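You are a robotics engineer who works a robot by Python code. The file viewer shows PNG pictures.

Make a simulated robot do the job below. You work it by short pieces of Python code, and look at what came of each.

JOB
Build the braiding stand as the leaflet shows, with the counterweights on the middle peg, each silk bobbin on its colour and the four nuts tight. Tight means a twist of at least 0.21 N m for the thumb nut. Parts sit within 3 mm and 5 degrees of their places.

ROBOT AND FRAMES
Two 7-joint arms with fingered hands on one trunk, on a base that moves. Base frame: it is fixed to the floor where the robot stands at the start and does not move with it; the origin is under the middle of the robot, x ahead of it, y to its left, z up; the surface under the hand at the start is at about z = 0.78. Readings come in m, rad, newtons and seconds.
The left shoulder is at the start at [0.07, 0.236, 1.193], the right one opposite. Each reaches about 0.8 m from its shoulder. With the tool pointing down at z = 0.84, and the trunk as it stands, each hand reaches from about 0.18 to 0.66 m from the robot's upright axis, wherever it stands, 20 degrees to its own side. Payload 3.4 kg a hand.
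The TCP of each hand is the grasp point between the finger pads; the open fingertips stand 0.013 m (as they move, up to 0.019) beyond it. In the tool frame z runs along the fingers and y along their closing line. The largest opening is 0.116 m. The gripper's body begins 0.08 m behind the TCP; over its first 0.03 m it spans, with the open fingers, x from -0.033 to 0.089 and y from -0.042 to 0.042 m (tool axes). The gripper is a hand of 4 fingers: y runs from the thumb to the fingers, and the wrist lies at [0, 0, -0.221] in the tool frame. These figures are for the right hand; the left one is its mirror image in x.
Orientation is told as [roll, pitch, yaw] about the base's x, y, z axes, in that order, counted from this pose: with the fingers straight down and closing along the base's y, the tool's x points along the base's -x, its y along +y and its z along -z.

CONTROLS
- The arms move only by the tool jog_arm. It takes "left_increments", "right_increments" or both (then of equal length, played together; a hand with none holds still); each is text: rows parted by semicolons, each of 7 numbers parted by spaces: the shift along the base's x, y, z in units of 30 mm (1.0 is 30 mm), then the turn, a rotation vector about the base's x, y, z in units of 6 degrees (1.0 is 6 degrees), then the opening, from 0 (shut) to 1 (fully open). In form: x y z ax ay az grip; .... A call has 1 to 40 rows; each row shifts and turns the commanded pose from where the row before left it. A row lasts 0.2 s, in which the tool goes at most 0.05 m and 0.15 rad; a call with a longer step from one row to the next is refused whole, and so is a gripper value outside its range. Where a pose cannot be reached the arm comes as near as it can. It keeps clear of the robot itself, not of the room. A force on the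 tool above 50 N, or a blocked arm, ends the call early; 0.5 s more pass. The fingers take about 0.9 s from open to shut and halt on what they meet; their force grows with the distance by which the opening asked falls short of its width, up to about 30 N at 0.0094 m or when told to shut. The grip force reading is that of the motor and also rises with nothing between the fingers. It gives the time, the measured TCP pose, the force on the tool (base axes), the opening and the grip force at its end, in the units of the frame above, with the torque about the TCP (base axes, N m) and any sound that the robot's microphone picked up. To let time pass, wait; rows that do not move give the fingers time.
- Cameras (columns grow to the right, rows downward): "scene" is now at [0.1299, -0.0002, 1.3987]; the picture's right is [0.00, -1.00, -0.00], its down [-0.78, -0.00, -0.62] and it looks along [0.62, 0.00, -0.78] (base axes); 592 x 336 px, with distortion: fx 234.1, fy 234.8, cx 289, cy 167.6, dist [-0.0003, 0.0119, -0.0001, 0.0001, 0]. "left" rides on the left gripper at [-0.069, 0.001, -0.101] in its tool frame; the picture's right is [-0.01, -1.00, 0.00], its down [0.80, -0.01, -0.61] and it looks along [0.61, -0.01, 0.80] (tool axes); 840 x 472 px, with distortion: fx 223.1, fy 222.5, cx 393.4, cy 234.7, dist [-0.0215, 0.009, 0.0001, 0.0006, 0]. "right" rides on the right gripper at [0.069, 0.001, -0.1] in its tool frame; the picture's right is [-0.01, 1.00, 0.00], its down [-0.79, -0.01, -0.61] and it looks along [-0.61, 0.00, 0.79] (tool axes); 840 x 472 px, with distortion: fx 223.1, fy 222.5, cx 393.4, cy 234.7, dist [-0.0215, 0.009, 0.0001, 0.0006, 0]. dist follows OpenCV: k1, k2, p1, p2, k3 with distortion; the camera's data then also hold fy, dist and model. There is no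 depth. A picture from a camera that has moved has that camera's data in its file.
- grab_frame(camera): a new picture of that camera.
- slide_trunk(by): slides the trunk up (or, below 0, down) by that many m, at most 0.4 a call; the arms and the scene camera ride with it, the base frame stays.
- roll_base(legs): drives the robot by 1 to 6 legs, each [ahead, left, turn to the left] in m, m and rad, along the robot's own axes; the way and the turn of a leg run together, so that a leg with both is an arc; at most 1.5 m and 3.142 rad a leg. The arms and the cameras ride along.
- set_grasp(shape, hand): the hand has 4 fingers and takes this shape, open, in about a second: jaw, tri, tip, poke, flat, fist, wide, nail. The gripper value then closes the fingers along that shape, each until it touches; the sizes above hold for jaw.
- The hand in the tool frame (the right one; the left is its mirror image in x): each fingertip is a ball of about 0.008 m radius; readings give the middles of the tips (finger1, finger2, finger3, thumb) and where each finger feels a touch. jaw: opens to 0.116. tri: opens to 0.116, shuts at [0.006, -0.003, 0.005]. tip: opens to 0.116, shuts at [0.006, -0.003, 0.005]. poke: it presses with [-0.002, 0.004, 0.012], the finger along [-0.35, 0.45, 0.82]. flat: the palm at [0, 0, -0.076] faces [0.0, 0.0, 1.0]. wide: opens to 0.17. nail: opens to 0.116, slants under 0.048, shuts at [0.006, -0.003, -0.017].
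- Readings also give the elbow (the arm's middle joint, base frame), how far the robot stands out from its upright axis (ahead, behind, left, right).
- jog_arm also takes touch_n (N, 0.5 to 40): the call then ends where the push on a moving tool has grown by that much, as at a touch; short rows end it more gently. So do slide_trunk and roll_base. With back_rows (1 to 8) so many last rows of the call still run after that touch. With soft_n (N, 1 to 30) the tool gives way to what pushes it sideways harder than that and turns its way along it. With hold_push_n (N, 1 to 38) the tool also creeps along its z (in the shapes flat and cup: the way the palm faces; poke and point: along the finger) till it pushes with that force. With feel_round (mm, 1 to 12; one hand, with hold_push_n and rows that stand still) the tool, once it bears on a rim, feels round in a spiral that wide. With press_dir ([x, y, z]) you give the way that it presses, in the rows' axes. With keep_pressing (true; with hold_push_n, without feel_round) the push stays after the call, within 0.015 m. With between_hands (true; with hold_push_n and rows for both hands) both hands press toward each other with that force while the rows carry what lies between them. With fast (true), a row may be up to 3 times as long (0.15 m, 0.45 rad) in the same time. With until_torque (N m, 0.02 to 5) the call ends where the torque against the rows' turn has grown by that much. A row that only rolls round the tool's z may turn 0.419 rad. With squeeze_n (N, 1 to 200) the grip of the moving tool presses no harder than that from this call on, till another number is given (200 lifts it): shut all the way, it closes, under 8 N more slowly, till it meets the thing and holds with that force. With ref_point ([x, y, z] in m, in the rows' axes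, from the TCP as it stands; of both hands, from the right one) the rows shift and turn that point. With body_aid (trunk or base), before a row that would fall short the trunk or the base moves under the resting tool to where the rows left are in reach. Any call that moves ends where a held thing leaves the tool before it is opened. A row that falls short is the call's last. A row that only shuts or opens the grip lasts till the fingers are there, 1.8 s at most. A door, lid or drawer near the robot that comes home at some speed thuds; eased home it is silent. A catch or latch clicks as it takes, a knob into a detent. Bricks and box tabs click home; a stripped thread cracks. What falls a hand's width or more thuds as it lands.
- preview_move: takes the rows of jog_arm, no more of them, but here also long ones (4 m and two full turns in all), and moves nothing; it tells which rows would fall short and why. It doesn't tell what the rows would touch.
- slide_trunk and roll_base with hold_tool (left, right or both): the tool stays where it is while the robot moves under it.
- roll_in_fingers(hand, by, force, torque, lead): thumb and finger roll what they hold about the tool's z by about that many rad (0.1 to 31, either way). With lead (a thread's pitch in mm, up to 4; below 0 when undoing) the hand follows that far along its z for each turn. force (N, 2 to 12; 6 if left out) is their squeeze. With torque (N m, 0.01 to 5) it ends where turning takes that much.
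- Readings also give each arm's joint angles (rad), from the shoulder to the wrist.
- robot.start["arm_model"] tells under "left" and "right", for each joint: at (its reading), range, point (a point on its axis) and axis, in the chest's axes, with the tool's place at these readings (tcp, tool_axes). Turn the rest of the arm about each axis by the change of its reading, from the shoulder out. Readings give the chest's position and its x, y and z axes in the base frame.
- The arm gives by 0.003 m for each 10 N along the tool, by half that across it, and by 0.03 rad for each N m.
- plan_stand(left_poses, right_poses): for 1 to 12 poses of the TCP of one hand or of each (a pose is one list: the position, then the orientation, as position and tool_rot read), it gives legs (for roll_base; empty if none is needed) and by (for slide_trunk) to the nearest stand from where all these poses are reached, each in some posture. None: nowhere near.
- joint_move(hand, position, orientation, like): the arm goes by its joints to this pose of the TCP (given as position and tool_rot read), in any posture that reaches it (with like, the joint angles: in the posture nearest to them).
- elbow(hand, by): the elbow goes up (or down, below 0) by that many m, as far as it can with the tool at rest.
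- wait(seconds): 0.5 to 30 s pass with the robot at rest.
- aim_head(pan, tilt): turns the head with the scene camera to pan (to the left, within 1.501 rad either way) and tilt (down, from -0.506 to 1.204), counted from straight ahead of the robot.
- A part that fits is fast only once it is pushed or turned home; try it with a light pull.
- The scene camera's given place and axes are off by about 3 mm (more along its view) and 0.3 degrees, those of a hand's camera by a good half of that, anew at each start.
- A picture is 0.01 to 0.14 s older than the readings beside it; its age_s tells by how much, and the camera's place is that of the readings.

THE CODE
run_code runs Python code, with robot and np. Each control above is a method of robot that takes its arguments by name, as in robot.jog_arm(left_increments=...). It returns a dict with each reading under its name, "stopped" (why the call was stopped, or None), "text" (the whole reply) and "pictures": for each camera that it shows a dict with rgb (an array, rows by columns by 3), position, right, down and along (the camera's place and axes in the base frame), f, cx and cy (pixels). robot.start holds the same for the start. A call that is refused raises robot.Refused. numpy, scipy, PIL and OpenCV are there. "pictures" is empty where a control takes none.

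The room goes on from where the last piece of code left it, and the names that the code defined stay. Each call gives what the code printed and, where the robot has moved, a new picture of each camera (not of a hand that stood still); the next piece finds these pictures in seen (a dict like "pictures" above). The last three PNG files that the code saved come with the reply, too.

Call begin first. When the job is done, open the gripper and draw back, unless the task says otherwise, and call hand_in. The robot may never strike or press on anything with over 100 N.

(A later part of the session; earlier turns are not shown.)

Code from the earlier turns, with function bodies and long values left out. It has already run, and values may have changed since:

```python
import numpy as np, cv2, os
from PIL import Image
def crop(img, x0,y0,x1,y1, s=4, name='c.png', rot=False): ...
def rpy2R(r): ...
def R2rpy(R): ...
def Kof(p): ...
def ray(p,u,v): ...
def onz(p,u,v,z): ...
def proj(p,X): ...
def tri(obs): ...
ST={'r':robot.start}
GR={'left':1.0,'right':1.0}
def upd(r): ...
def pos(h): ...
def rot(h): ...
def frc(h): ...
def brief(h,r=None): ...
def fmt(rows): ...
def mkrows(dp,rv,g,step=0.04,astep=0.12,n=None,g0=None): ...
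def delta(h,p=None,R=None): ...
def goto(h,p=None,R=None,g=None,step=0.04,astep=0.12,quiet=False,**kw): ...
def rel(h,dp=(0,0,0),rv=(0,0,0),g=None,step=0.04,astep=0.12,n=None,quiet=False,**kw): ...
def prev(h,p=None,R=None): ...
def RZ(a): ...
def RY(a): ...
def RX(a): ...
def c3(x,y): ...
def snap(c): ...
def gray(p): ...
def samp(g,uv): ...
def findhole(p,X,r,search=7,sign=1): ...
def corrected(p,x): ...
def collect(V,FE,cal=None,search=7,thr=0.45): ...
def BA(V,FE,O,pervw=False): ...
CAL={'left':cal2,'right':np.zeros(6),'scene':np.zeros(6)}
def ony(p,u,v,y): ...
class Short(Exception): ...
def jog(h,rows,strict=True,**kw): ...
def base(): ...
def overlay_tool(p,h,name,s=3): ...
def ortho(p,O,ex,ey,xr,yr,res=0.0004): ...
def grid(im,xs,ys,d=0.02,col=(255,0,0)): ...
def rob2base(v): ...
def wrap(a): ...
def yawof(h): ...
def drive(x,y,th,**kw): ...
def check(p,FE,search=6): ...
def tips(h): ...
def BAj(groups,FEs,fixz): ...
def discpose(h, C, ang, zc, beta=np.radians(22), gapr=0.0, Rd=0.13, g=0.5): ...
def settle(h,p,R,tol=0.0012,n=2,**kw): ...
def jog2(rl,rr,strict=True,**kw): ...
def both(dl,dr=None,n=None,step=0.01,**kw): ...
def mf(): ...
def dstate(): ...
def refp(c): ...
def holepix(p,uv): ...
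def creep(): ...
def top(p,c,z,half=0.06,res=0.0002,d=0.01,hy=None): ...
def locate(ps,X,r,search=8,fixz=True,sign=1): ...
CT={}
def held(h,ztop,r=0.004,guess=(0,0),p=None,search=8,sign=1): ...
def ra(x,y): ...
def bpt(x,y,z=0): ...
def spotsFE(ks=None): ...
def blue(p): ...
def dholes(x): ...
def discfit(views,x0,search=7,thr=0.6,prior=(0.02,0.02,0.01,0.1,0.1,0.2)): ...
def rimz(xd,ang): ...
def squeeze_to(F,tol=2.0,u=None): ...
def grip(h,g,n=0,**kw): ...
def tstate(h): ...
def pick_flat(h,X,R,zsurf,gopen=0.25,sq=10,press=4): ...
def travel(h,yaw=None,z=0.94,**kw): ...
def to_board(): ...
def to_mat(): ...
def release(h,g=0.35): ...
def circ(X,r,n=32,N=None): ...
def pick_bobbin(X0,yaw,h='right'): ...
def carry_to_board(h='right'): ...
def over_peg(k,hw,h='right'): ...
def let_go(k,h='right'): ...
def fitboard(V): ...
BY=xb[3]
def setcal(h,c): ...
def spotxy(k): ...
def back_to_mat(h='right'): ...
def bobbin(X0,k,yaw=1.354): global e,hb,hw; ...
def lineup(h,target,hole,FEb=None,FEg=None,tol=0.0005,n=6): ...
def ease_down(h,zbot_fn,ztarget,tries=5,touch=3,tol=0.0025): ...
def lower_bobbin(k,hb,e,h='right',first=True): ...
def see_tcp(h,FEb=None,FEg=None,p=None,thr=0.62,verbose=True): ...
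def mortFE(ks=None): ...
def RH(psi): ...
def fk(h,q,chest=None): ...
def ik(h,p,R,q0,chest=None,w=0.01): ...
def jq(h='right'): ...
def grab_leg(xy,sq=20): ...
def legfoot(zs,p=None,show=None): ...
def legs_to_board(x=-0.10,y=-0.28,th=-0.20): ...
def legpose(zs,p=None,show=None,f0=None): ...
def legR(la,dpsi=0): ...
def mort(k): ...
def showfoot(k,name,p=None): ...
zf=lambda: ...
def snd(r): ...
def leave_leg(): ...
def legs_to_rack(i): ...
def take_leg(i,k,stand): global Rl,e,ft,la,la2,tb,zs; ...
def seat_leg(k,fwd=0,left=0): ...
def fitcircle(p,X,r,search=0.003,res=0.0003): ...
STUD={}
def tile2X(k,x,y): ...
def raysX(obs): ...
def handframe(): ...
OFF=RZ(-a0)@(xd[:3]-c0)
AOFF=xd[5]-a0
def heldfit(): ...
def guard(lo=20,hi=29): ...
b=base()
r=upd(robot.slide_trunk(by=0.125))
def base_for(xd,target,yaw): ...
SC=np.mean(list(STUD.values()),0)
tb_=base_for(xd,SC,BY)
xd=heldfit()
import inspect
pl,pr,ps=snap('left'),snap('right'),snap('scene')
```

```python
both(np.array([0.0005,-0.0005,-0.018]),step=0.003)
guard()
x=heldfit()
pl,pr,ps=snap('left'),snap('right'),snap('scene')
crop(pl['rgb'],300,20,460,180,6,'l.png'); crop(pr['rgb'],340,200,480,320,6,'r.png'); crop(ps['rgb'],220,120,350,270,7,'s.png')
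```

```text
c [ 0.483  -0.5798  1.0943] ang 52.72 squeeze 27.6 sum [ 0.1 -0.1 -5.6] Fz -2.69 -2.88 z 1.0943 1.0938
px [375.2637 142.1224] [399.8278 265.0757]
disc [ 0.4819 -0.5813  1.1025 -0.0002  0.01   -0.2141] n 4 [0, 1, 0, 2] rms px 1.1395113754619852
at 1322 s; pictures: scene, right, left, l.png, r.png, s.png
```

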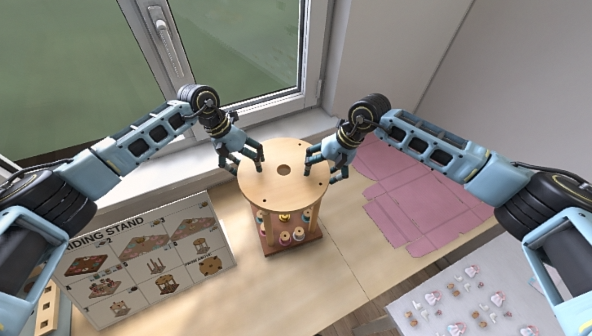

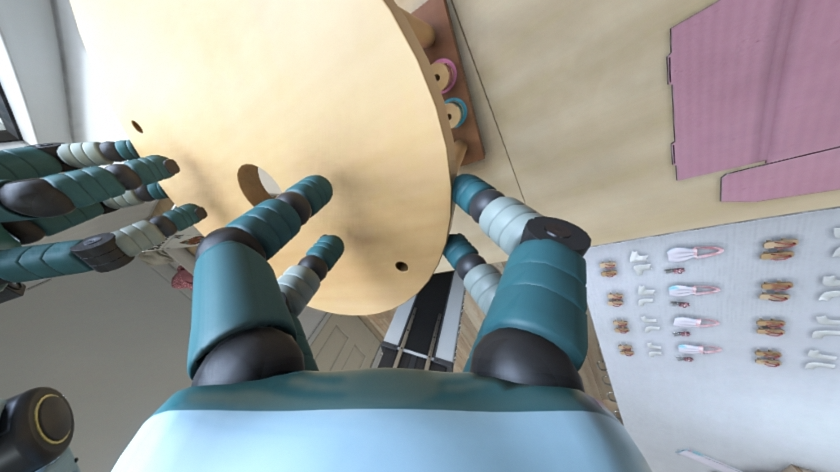

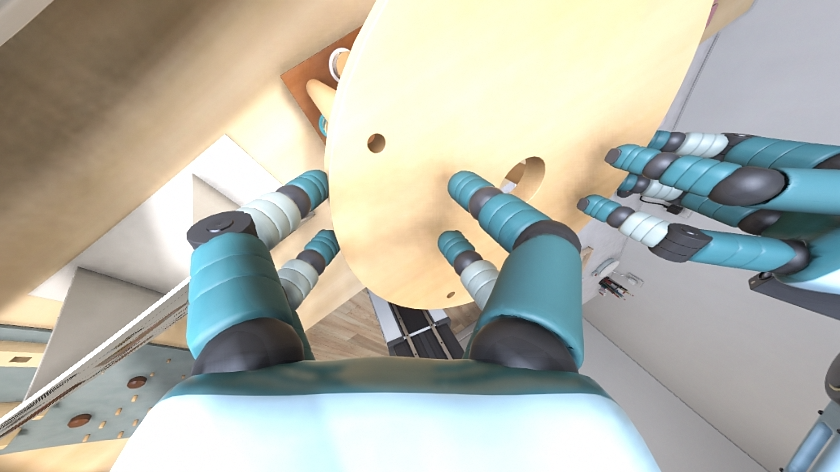

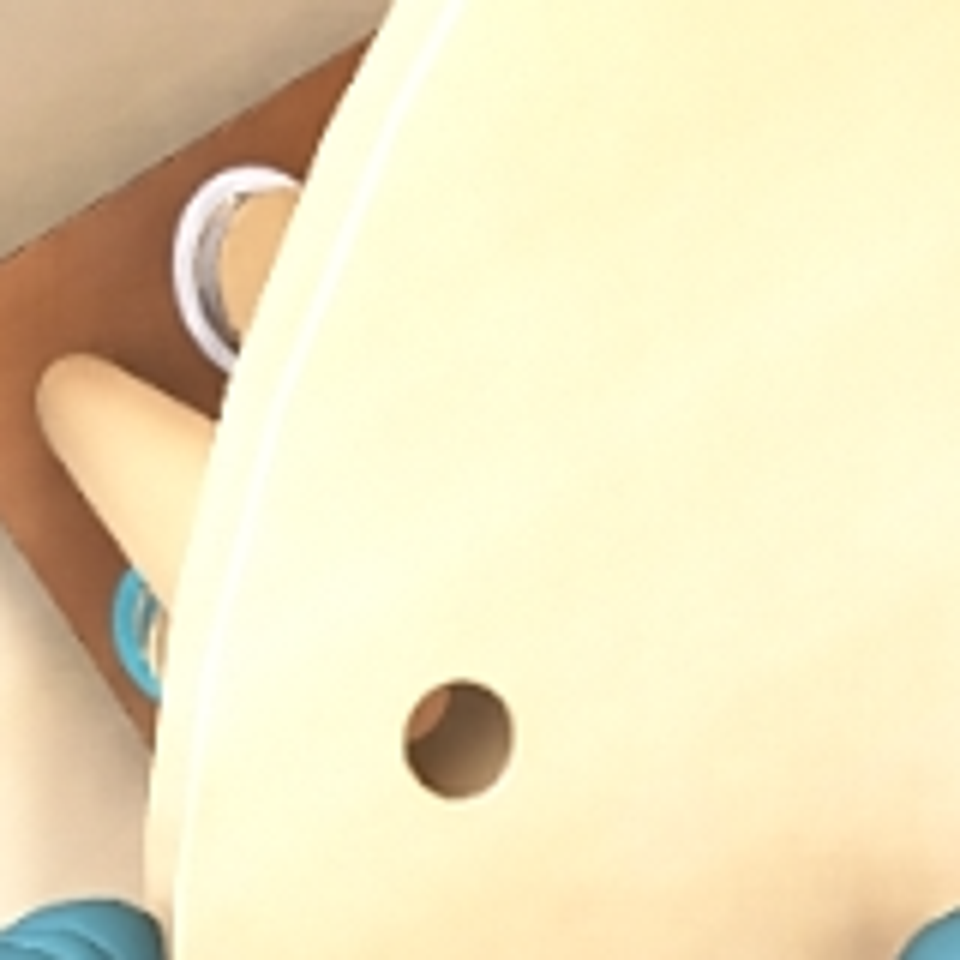

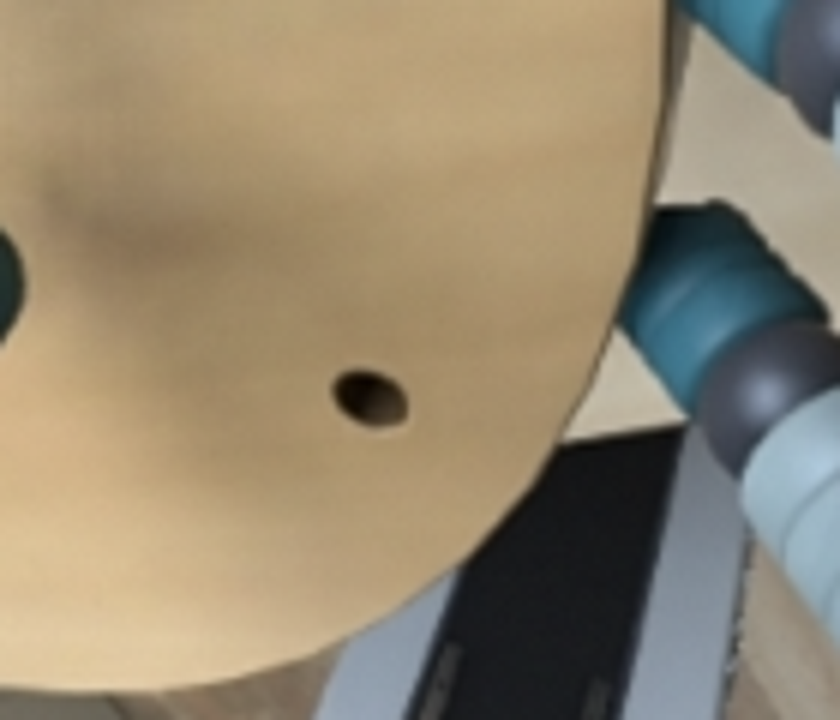

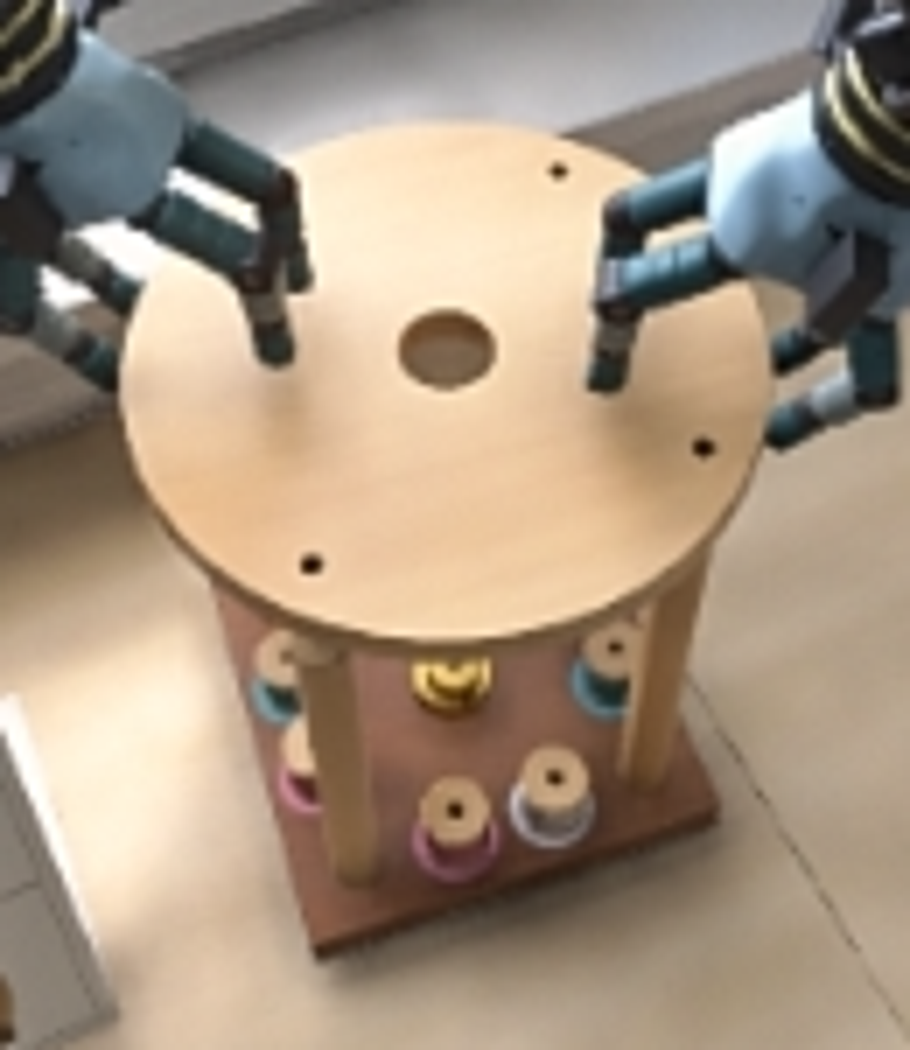

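```python
def lower_until(zmin,dz=0.0015,thr=2.0):
    for i in range(40):
        both(np.array([0,0,-dz]),n=1)
        fl,fr=mf(); c,a=handframe(); s=fl+fr
        uu=np.array([np.cos(a),np.sin(a),0])
        print(np.round(c,4),round(np.degrees(a),2),'sq',round((fl-fr)@uu/2,1),'sum',np.round(s,1),'Fz',fl[2],fr[2],'M',ST['r']['left_moment'],ST['r']['right_moment'],snd() if False else '')
        if s[2]>-5.8+thr or c[2]<zmin: break
lower_until(1.078)
print('px',holepix(snap('left'),(376,144)),holepix(snap('right'),(403,267)))
```

```text
[ 0.4834 -0.5807  1.0924] 52.43 sq 29.1 sum [-0.2  0.2 -6. ] Fz -2.95 -3.07 M [0.33, -0.24, 0.04] [-0.3, 0.25, 0.01] 
[ 0.4818 -0.5803  1.0906] 52.91 sq 27.4 sum [-0.  -0.1 -6.1] Fz -3.19 -2.95 M [0.32, -0.2, 0.01] [-0.3, 0.27, 0.07] 
[ 0.4826 -0.5797  1.0895] 52.54 sq 26.7 sum [-0.  -0.5 -5.6] Fz -2.73 -2.88 M [0.27, -0.2, 0.05] [-0.3, 0.25, 0.08] 
[ 0.482  -0.5795  1.0883] 52.45 sq 27.3 sum [ 0.5  0.4 -5.6] Fz -2.53 -3.04 M [0.32, -0.25, 0.06] [-0.3, 0.22, 0.03] 
[ 0.4829 -0.5802  1.0868] 52.37 sq 26.8 sum [ 0.2 -0.2 -5.9] Fz -2.96 -2.96 M [0.27, -0.26, 0.07] [-0.25, 0.23, 0.03] 
[ 0.4829 -0.5792  1.0843] 52.32 sq 26.5 sum [ 0.   0.4 -5.8] Fz -2.89 -2.94 M [0.31, -0.2, 0.04] [-0.34, 0.25, 0.02] 
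[ 0.4822 -0.5795  1.083 ] 52.52 sq 27.2 sum [-0.4 -0.2 -5.4] Fz -2.67 -2.72 M [0.33, -0.24, 0.0] [-0.31, 0.23, 0.08] 
[ 0.4824 -0.579   1.0822] 52.29 sq 26.7 sum [ 0.6 -0.1 -5.8] Fz -2.65 -3.18 M [0.3, -0.26, 0.01] [-0.33, 0.27, 0.04] 
[ 0.4826 -0.58    1.0807] 52.49 sq 26.8 sum [-0.6  0.1 -6. ] Fz -2.54 -3.41 M [0.31, -0.23, 0.03] [-0.28, 0.23, 0.08] 
[ 0.4824 -0.5807  1.0798] 52.01 sq 26.9 sum [ 0.2 -0.2 -6.1] Fz -2.72 -3.35 M [0.32, -0.25, 0.07] [-0.3, 0.2, 0.01] 
[ 0.4831 -0.5801  1.0772] 52.42 sq 26.7 sum [-0.1 -0.4 -5.9] Fz -2.6 -3.29 M [0.31, -0.21, 0.02] [-0.28, 0.23, 0.05] 
px [373.4409 140.6956] [399.7072 265.0522]
at 1336 s; pictures: scene, right, left
```

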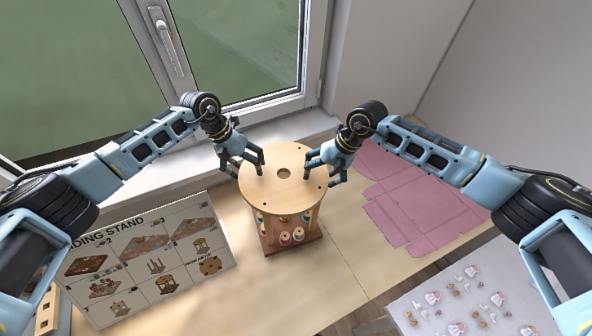

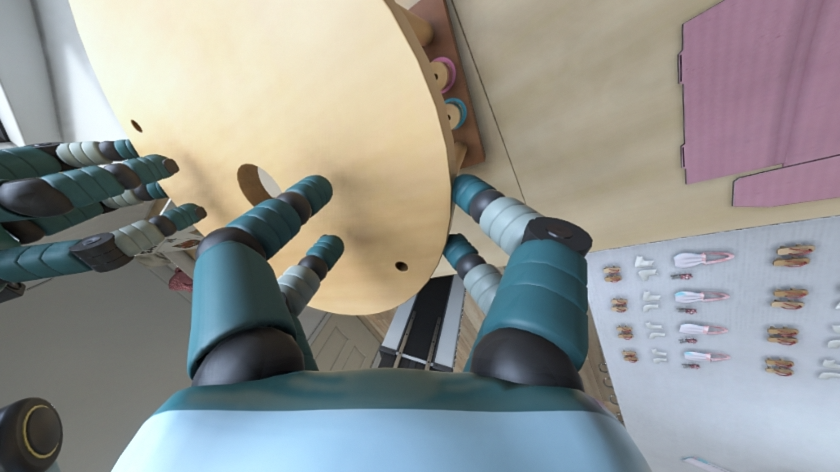

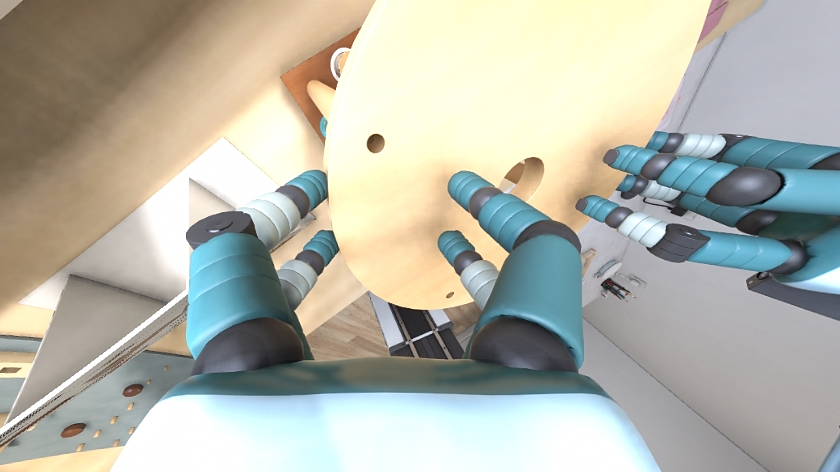

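```python
lower_until(1.053,dz=0.002,thr=4.0)
pl,pr,ps=snap('left'),snap('right'),snap('scene')
crop(pl['rgb'],300,20,460,180,6,'l.png'); crop(pr['rgb'],340,200,480,320,6,'r.png'); crop(ps['rgb'],220,120,350,270,7,'s.png')
```

```text
[ 0.4817 -0.5804  1.0751] 52.43 sq 26.1 sum [-0.  -0.2 -5.6] Fz -2.55 -3.09 M [0.32, -0.22, 0.02] [-0.31, 0.18, 0.04] 
[ 0.4827 -0.5795  1.0734] 52.36 sq 25.2 sum [-0.1  0.6 -5.6] Fz -2.62 -3.01 M [0.28, -0.2, 0.04] [-0.32, 0.23, 0.0] 
[ 0.4828 -0.5798  1.0706] 52.53 sq 26.2 sum [-0.1  0.  -6. ] Fz -3.07 -2.94 M [0.25, -0.24, 0.04] [-0.28, 0.25, -0.01] 
[ 0.4824 -0.5803  1.0691] 52.73 sq 26.3 sum [-0.   0.5 -6.2] Fz -3.09 -3.14 M [0.29, -0.26, 0.1] [-0.31, 0.24, 0.05] 
[ 0.4821 -0.5798  1.0681] 52.68 sq 26.3 sum [ 0.2 -0.1 -5.6] Fz -2.66 -2.99 M [0.28, -0.25, 0.07] [-0.28, 0.23, 0.04] 
[ 0.4821 -0.58    1.0655] 52.67 sq 25.8 sum [-0.  -0.2 -5.6] Fz -2.77 -2.88 M [0.3, -0.22, 0.08] [-0.3, 0.21, 0.04] 
[ 0.4831 -0.5801  1.0634] 52.8 sq 25.6 sum [ 0.2  0.3 -6.4] Fz -3.13 -3.28 M [0.28, -0.22, 0.04] [-0.3, 0.18, 0.05] 
[ 0.4824 -0.58    1.0613] 52.89 sq 25.6 sum [ 0.1  0.1 -6.1] Fz -3.15 -2.91 M [0.26, -0.19, 0.03] [-0.29, 0.22, 0.1] 
[ 0.4827 -0.5802  1.0592] 52.5 sq 25.5 sum [ 0.  -0.2 -6.1] Fz -3.14 -2.91 M [0.3, -0.23, 0.05] [-0.29, 0.23, 0.04] 
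[ 0.4824 -0.5802  1.058 ] 52.31 sq 24.9 sum [-0.5  0.4 -5.4] Fz -2.53 -2.89 M [0.3, -0.22, 0.04] [-0.28, 0.21, 0.04] 
[ 0.4813 -0.5797  1.0569] 52.41 sq 25.7 sum [ 0.  -0.3  0.6] Fz 0.68 -0.07 M [0.34, -0.25, 0.07] [-0.4, 0.25, 0.06]
at 1350 s; pictures: scene, right, left, l.png, r.png, s.png
```

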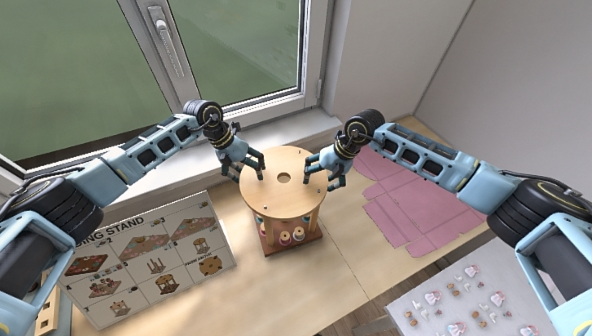

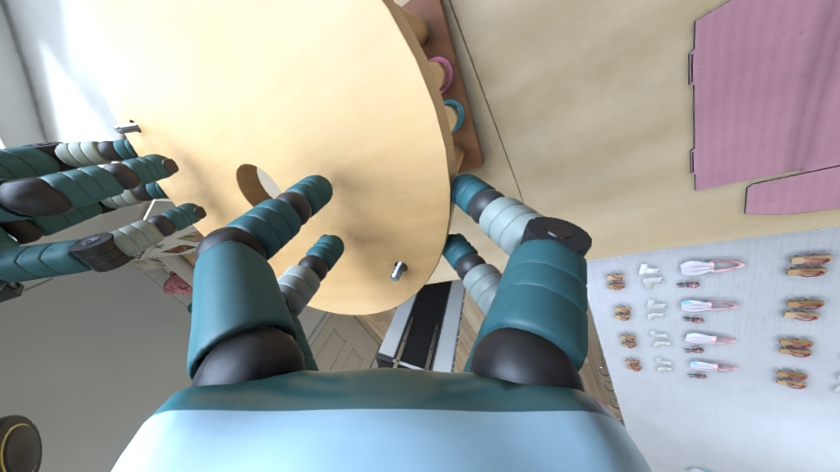

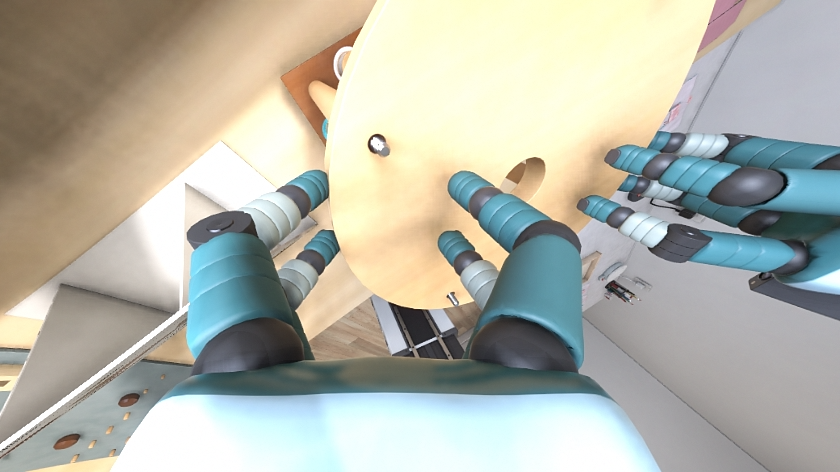

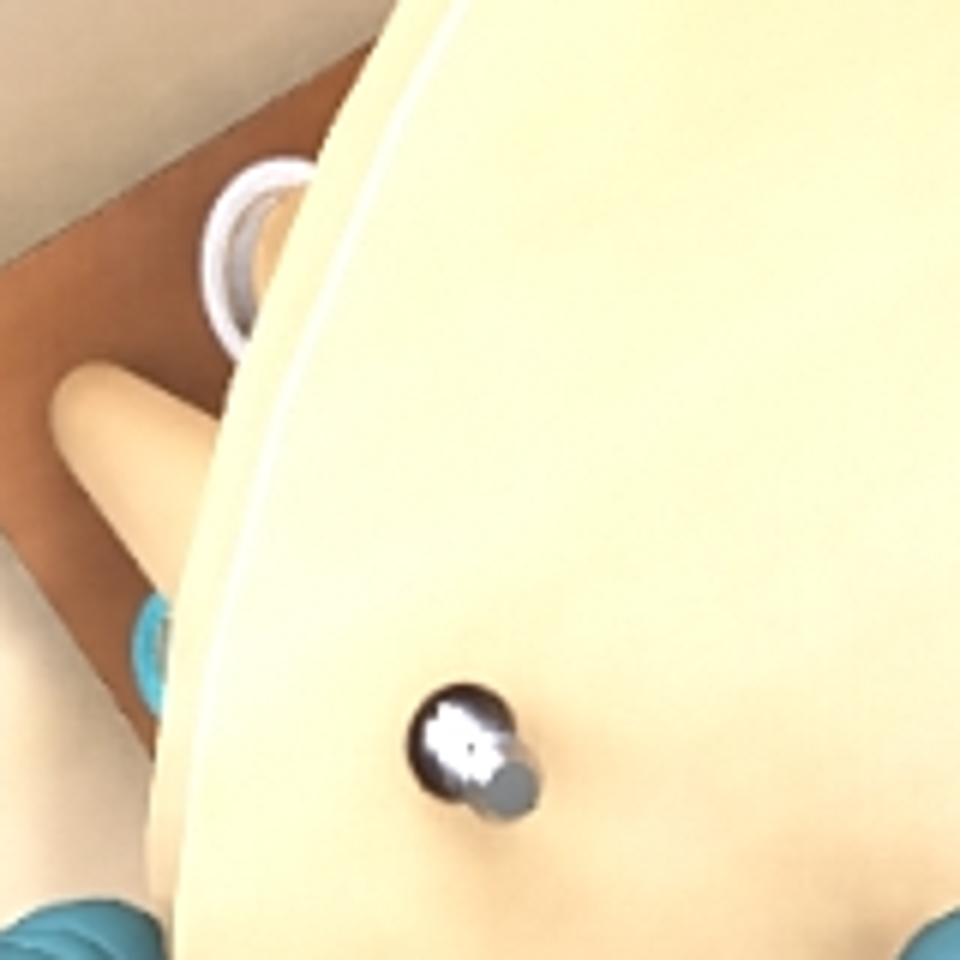

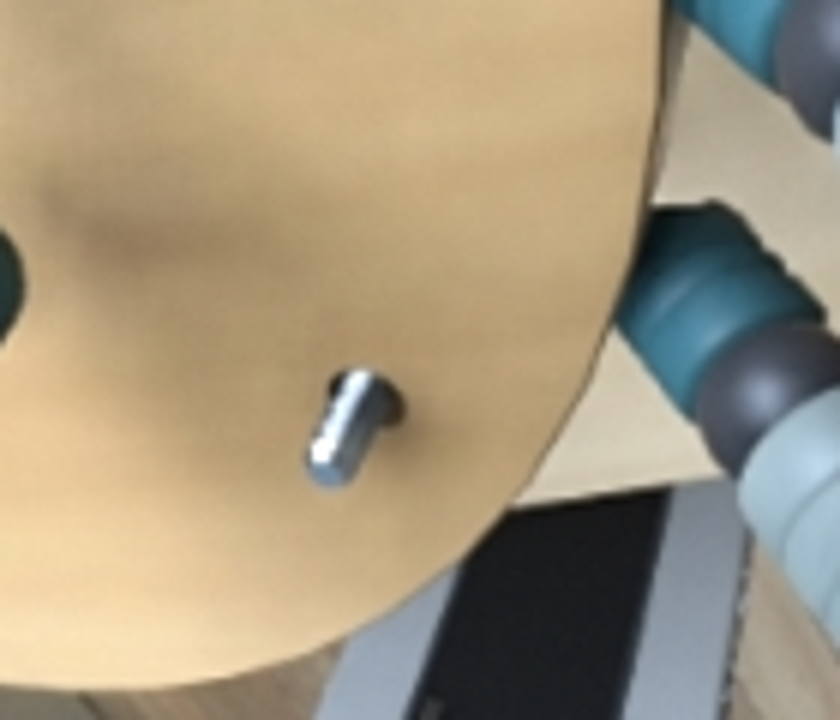

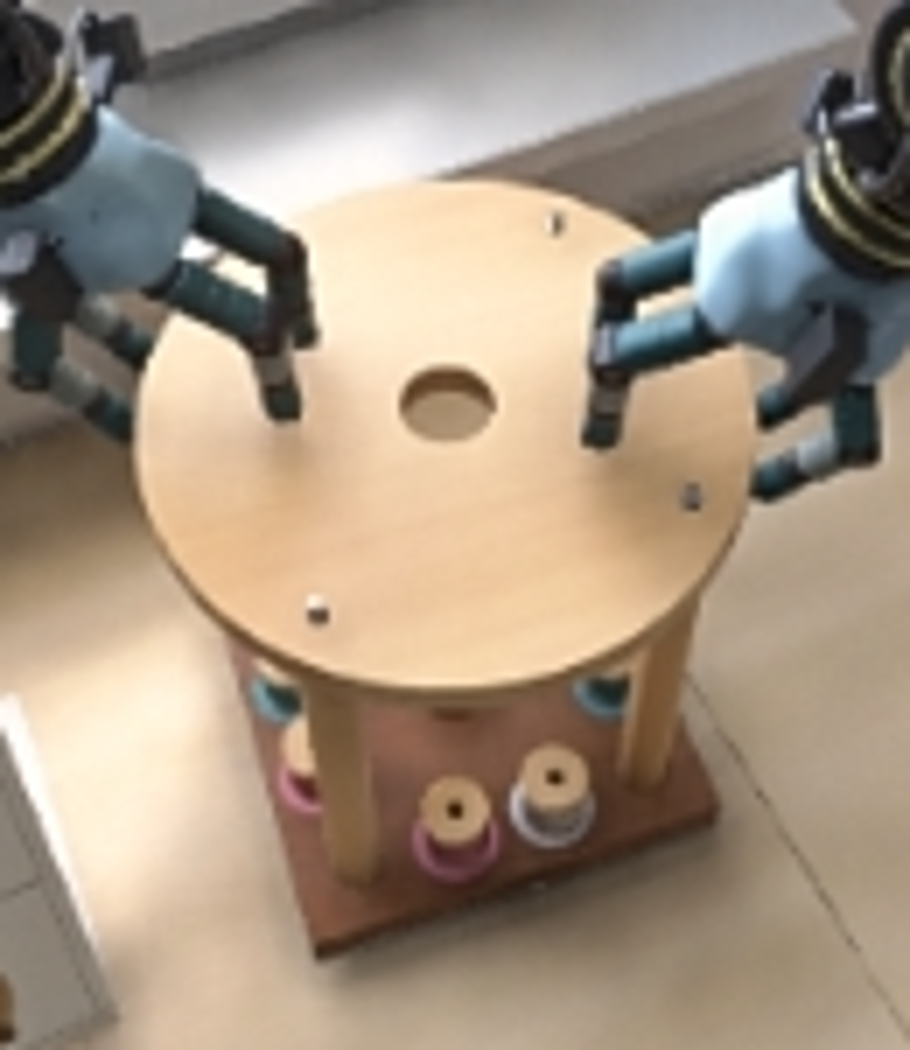

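```python
c,a=handframe(); u=np.array([np.cos(a),np.sin(a),0])
both(u*0.008,-u*0.008,step=0.001); print(mf())
both(u*0.008,-u*0.008,step=0.002); print(mf())
print(tips('left'),tips('right'))
both(np.array([0,0,0.03]),step=0.006); print(mf())
both(np.array([0,0,0.06]),step=0.015); print(mf())
brief('left');brief('right')
```

```text
(array([ 9.12, 10.87, -1.68]), array([ -8.65, -10.92,  -2.75]))
(array([ 0.06,  0.19, -0.21]), array([-0.35, -0.05, -0.06]))
[[ 0.5803 -0.482   1.0594]
 [ 0.5516 -0.4571  1.0587]
 [ 0.5101 -0.5111  1.0851]
 [ 0.54   -0.5344  1.0858]] [[ 0.4117 -0.7007  1.0564]
 [ 0.3836 -0.6759  1.0576]
 [ 0.4243 -0.6231  1.0832]
 [ 0.4546 -0.6473  1.0842]]
(array([-0.22,  0.4 ,  0.26]), array([0.09, 0.14, 0.02]))
(array([ 0.2 ,  0.09, -0.17]), array([-0.21, -0.18,  0.45]))
t=1358.5 left p=[ 0.5448 -0.4936  1.1647] rpy=[-0.385 -0.001 -0.665] F=[0.5, 0.0, 0.1] M=[-0.01, -0.01, -0.01] gap=0.0576 gf=0.0 stop=None
t=1358.5 right p=[ 0.4164 -0.664   1.1628] rpy=[-0.387  0.005  2.479] F=[1.0, 0.6, -0.9] M=[0.03, 0.01, -0.02] gap=0.0578 gf=0.1 stop=None
at 1358 s; pictures: scene, right, left
```

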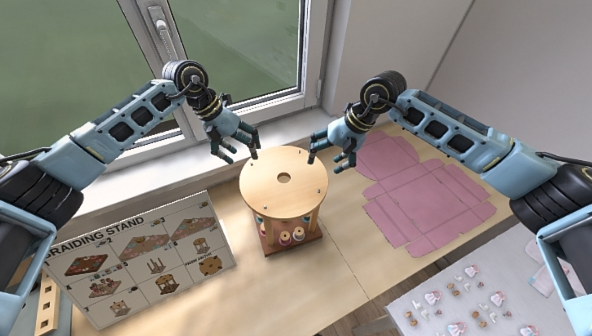

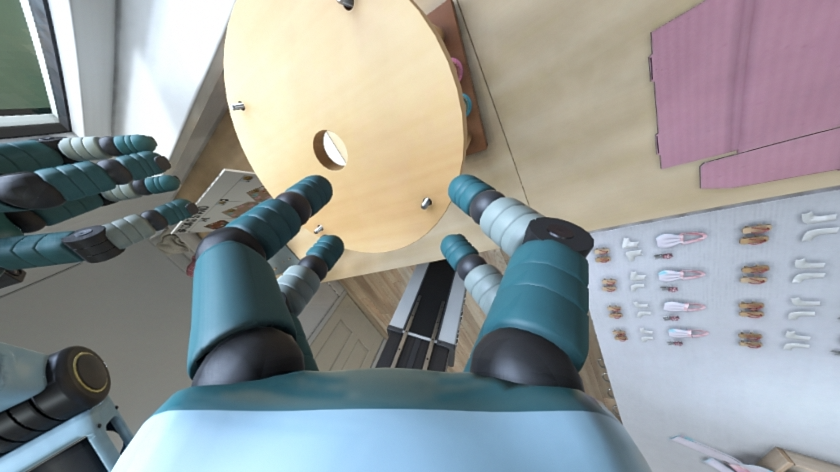

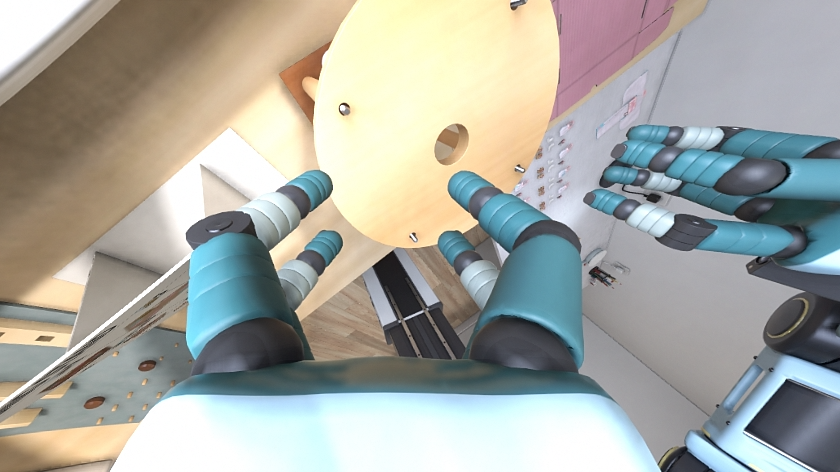

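```python
V6=[snap('left'),snap('right'),snap('scene')]
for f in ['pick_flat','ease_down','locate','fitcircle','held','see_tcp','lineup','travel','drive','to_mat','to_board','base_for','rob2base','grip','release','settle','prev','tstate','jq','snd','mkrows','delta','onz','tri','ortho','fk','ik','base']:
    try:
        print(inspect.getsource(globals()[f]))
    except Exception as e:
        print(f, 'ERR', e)
print(CAL,CT)
print(ST['r']['text'])
```

```text
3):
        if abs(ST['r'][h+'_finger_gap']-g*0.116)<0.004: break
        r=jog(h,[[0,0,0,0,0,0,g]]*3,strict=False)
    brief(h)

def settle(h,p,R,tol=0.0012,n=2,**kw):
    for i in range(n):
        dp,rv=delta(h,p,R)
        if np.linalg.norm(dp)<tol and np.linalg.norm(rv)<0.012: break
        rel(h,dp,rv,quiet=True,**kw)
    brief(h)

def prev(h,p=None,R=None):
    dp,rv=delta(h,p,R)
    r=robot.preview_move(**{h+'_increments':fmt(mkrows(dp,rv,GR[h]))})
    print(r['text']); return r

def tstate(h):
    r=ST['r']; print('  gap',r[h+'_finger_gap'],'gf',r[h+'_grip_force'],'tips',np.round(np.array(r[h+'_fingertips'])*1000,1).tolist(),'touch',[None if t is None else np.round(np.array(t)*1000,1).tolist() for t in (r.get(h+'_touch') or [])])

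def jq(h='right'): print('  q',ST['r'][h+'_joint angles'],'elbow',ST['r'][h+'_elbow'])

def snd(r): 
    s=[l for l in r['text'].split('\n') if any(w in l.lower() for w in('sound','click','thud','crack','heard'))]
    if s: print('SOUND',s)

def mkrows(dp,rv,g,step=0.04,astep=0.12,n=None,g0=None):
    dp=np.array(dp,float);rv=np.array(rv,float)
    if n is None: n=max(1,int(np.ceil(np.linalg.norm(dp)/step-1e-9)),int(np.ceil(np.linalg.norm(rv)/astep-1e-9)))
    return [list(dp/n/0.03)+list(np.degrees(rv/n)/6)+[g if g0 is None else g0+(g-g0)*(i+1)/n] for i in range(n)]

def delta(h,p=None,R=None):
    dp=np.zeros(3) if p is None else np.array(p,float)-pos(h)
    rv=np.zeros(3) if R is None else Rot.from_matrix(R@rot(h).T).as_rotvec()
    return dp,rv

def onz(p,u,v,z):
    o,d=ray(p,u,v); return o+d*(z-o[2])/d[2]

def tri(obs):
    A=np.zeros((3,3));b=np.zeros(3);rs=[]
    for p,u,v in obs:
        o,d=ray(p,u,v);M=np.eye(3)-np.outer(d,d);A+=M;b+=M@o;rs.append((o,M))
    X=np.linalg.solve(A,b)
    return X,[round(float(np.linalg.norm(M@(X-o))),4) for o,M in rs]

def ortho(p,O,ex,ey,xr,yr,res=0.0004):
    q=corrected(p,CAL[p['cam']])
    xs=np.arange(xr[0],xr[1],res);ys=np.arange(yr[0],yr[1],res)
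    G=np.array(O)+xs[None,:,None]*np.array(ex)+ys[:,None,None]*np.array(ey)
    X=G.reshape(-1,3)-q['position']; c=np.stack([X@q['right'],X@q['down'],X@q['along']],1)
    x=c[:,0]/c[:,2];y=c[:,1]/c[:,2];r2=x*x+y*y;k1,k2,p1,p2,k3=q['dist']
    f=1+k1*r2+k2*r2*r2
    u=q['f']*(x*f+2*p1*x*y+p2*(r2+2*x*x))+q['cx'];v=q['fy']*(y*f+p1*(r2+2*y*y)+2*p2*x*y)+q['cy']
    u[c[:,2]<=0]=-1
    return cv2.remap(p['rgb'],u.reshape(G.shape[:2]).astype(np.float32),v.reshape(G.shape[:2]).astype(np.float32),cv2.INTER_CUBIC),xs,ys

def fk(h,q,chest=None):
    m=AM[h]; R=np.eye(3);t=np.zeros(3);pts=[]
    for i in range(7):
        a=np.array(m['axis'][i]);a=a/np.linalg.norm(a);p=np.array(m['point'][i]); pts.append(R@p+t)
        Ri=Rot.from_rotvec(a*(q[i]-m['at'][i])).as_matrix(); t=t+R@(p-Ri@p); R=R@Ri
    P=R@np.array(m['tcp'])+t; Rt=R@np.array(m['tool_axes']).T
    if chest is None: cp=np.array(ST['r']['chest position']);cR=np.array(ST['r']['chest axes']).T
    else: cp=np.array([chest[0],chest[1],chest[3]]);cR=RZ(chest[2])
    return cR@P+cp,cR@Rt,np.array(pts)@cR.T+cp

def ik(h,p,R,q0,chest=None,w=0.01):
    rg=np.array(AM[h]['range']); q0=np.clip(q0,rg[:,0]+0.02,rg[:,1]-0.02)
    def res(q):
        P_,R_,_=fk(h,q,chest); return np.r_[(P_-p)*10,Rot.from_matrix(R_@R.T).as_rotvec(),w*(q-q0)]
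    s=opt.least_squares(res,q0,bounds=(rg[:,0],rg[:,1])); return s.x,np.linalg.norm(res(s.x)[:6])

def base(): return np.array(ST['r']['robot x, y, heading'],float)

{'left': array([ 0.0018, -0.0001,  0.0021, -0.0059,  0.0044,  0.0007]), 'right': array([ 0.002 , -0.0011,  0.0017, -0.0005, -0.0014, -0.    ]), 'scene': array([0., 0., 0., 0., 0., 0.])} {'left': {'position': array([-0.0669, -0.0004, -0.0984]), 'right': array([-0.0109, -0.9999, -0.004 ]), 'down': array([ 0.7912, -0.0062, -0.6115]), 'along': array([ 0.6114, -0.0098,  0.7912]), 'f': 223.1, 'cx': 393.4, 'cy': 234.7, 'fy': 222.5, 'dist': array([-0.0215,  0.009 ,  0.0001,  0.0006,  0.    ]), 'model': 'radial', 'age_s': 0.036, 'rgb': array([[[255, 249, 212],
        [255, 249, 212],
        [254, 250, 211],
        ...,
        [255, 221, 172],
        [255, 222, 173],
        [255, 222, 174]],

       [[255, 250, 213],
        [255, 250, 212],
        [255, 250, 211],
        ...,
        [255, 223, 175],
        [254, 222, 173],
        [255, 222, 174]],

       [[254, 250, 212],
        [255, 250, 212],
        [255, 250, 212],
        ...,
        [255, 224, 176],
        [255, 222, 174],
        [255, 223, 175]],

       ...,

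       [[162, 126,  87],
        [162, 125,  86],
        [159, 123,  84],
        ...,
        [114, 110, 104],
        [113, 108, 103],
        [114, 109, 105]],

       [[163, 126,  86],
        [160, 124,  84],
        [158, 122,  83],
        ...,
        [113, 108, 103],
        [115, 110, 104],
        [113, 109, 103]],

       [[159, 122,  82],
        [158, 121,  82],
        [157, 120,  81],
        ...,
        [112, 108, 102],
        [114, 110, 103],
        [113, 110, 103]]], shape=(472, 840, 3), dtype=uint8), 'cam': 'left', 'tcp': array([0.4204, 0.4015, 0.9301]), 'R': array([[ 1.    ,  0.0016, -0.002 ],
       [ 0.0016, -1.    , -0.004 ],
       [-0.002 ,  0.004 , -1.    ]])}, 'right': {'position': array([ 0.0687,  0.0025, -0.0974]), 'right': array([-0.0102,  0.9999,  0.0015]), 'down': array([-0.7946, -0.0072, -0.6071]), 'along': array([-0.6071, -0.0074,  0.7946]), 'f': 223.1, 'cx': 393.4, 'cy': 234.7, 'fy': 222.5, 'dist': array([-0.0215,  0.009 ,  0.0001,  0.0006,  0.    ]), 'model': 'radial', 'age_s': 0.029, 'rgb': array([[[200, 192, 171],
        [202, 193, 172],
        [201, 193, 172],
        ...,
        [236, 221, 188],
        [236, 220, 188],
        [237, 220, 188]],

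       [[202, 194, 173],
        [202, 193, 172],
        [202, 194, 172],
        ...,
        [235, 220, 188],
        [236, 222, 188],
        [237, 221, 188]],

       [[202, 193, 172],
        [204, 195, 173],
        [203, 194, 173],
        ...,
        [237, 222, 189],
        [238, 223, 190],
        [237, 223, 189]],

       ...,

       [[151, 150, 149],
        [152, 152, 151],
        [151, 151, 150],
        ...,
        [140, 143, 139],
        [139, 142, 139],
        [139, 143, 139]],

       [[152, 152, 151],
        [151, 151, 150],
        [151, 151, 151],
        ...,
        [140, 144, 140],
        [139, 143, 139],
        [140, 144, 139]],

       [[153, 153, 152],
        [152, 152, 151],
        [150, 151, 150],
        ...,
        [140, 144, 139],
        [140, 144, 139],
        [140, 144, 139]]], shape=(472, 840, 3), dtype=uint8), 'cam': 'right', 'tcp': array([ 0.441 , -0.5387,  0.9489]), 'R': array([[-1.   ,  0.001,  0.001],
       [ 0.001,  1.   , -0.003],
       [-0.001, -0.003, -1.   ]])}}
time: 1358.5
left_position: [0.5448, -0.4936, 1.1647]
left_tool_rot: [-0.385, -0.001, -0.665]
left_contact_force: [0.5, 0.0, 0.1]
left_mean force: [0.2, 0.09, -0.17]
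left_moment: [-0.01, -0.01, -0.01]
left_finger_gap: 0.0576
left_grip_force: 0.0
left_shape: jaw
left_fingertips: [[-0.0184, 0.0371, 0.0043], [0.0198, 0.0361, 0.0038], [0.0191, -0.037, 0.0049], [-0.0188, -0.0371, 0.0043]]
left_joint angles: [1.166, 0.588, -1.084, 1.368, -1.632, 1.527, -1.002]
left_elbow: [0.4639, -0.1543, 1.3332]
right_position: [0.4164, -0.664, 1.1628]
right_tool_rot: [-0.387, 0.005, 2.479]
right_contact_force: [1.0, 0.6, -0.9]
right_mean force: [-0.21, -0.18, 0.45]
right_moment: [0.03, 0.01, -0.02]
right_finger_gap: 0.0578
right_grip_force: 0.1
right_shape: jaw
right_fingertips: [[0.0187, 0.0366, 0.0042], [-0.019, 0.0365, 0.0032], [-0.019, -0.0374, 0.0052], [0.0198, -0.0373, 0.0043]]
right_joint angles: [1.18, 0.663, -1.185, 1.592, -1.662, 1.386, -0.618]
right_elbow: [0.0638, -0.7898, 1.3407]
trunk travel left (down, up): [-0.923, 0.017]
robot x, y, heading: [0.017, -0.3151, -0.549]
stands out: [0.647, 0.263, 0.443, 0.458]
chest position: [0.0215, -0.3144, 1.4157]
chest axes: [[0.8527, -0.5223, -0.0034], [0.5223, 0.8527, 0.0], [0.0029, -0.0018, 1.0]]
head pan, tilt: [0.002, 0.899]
at 1358 s; pictures: none, as the robot has not moved
```

```python
travel('left',0.0,z=1.165); travel('right',np.pi,z=1.165)
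brief('left');brief('right'); jq('left'); jq('right')
for sh in ['tri','tip','nail']:
    r=upd(robot.set_grasp(shape=sh,hand='right')); GR['right']=1.0
    print(sh); tstate('right')
    for g in (0.5,0.35,0.25,0.15,0.0):
        jog('right',[[0,0,0,0,0,0,g]]*3,strict=False); print(g,end=''); tstate('right')
        if g==0.25:
            p=snap('right'); crop(p['rgb'],150,60,650,420,2,sh+'.png')
```

```text
t=1363.7 left p=[ 0.4381 -0.2547  1.1649] rpy=[ 0.    -0.001 -0.545] F=[-0.5, 1.0, 1.4] M=[0.01, 0.03, 0.02] gap=0.0576 gf=0.0 stop=None
t=1363.7 right p=[ 0.1678 -0.6904  1.1658] rpy=[ 0.004 -0.001  2.596] F=[-0.1, 0.7, 0.2] M=[-0.01, 0.0, -0.02] gap=0.058 gf=0.0 stop=None
  q [0.97, 1.426, -1.072, 2.417, -1.698, 1.567, -0.597] elbow [0.3916, 0.0514, 1.3903]
  q [1.105, 1.342, -1.203, 2.429, -1.703, 1.593, -0.508] elbow [-0.1112, -0.8144, 1.3867]
tri
  gap 0.1152 gf 0.0 tips [[18.6, 64.8, 4.9], [-18.2, 66.0, 4.5], [-18.7, -64.7, 5.1], [19.6, -65.0, 4.0]] touch []
0.5  gap 0.0572 gf 0.1 tips [[19.3, 36.5, 5.2], [-18.3, 35.8, 4.5], [-18.9, -37.1, 3.0], [18.4, -36.4, 3.9]] touch []
0.35  gap 0.0393 gf 0.1 tips [[18.6, 27.4, 5.1], [-19.1, 28.4, 4.6], [-19.3, -27.6, 3.8], [19.6, -28.2, 4.8]] touch []
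0.25  gap 0.0287 gf 0.0 tips [[19.0, 22.7, 4.8], [-19.1, 21.6, 4.5], [-18.9, -22.1, 3.5], [18.6, -23.1, 5.2]] touch []
0.15  gap 0.0176 gf 0.0 tips [[19.3, 15.7, 4.5], [-18.9, 15.9, 4.3], [-19.0, -16.2, 4.2], [19.0, -17.2, 4.2]] touch []
0.0  gap 0.0001 gf 20.4 tips [[19.2, 5.7, 4.0], [-18.8, 4.1, 3.7], [-18.3, -4.6, 4.5], [19.0, -3.9, 2.6]] touch []
tip
  gap 0.1143 gf 0.0 tips [[19.6, 57.3, 7.8], [-18.9, 61.9, 6.0], [-17.9, -62.7, 5.8], [18.9, -62.2, 4.9]] touch []
0.5  gap 0.0576 gf 0.0 tips [[19.7, 36.2, 5.4], [-19.6, 36.9, 5.1], [-18.8, -35.4, 4.6], [19.5, -37.0, 4.8]] touch []
0.35  gap 0.0419 gf 0.0 tips [[18.7, 27.8, 4.3], [-19.6, 28.0, 4.6], [-19.1, -27.7, 4.5], [19.3, -28.8, 3.9]] touch []
0.25  gap 0.0301 gf 0.1 tips [[18.5, 22.0, 4.3], [-19.4, 22.6, 3.8], [-18.6, -22.4, 4.9], [18.7, -22.5, 4.0]] touch []
0.15  gap 0.0182 gf 0.0 tips [[18.5, 15.9, 4.6], [-18.7, 16.0, 4.3], [-19.6, -17.1, 3.2], [18.8, -17.7, 3.6]] touch []
0.0  gap 0.0 gf 19.6 tips [[18.8, 3.5, 4.9], [-18.7, 4.4, 4.3], [-19.4, -4.7, 4.4], [19.2, -5.3, 4.3]] touch []
nail
  gap 0.1137 gf 0.0 tips [[18.9, 61.6, 7.7], [-19.1, 62.3, 6.2], [-19.0, -57.8, 7.5], [18.6, -60.0, 6.0]] touch []
0.5  gap 0.0581 gf 0.2 tips [[19.5, 36.5, -7.3], [-19.3, 37.3, -7.0], [-18.8, -36.0, -6.8], [18.8, -35.7, -7.0]] touch []
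0.35  gap 0.0405 gf 0.1 tips [[18.7, 25.6, -15.8], [-19.0, 26.1, -16.1], [-18.5, -25.7, -16.0], [20.0, -26.8, -16.3]] touch []
0.25  gap 0.0279 gf 0.0 tips [[19.3, 21.9, -17.0], [-19.2, 22.6, -16.8], [-19.1, -21.4, -18.5], [19.2, -21.7, -17.2]] touch []
0.15  gap 0.0174 gf 0.1 tips [[18.7, 15.4, -16.9], [-19.1, 16.1, -17.3], [-19.2, -16.7, -18.1], [18.4, -17.6, -16.6]] touch []
0.0  gap 0.0002 gf 19.9 tips [[18.9, 4.7, -17.8], [-18.9, 5.6, -17.6], [-19.1, -5.4, -19.5], [18.9, -4.5, -18.7]] touch []
at 1388 s; pictures: scene, right, left, tri.png, tip.png, nail.png
```

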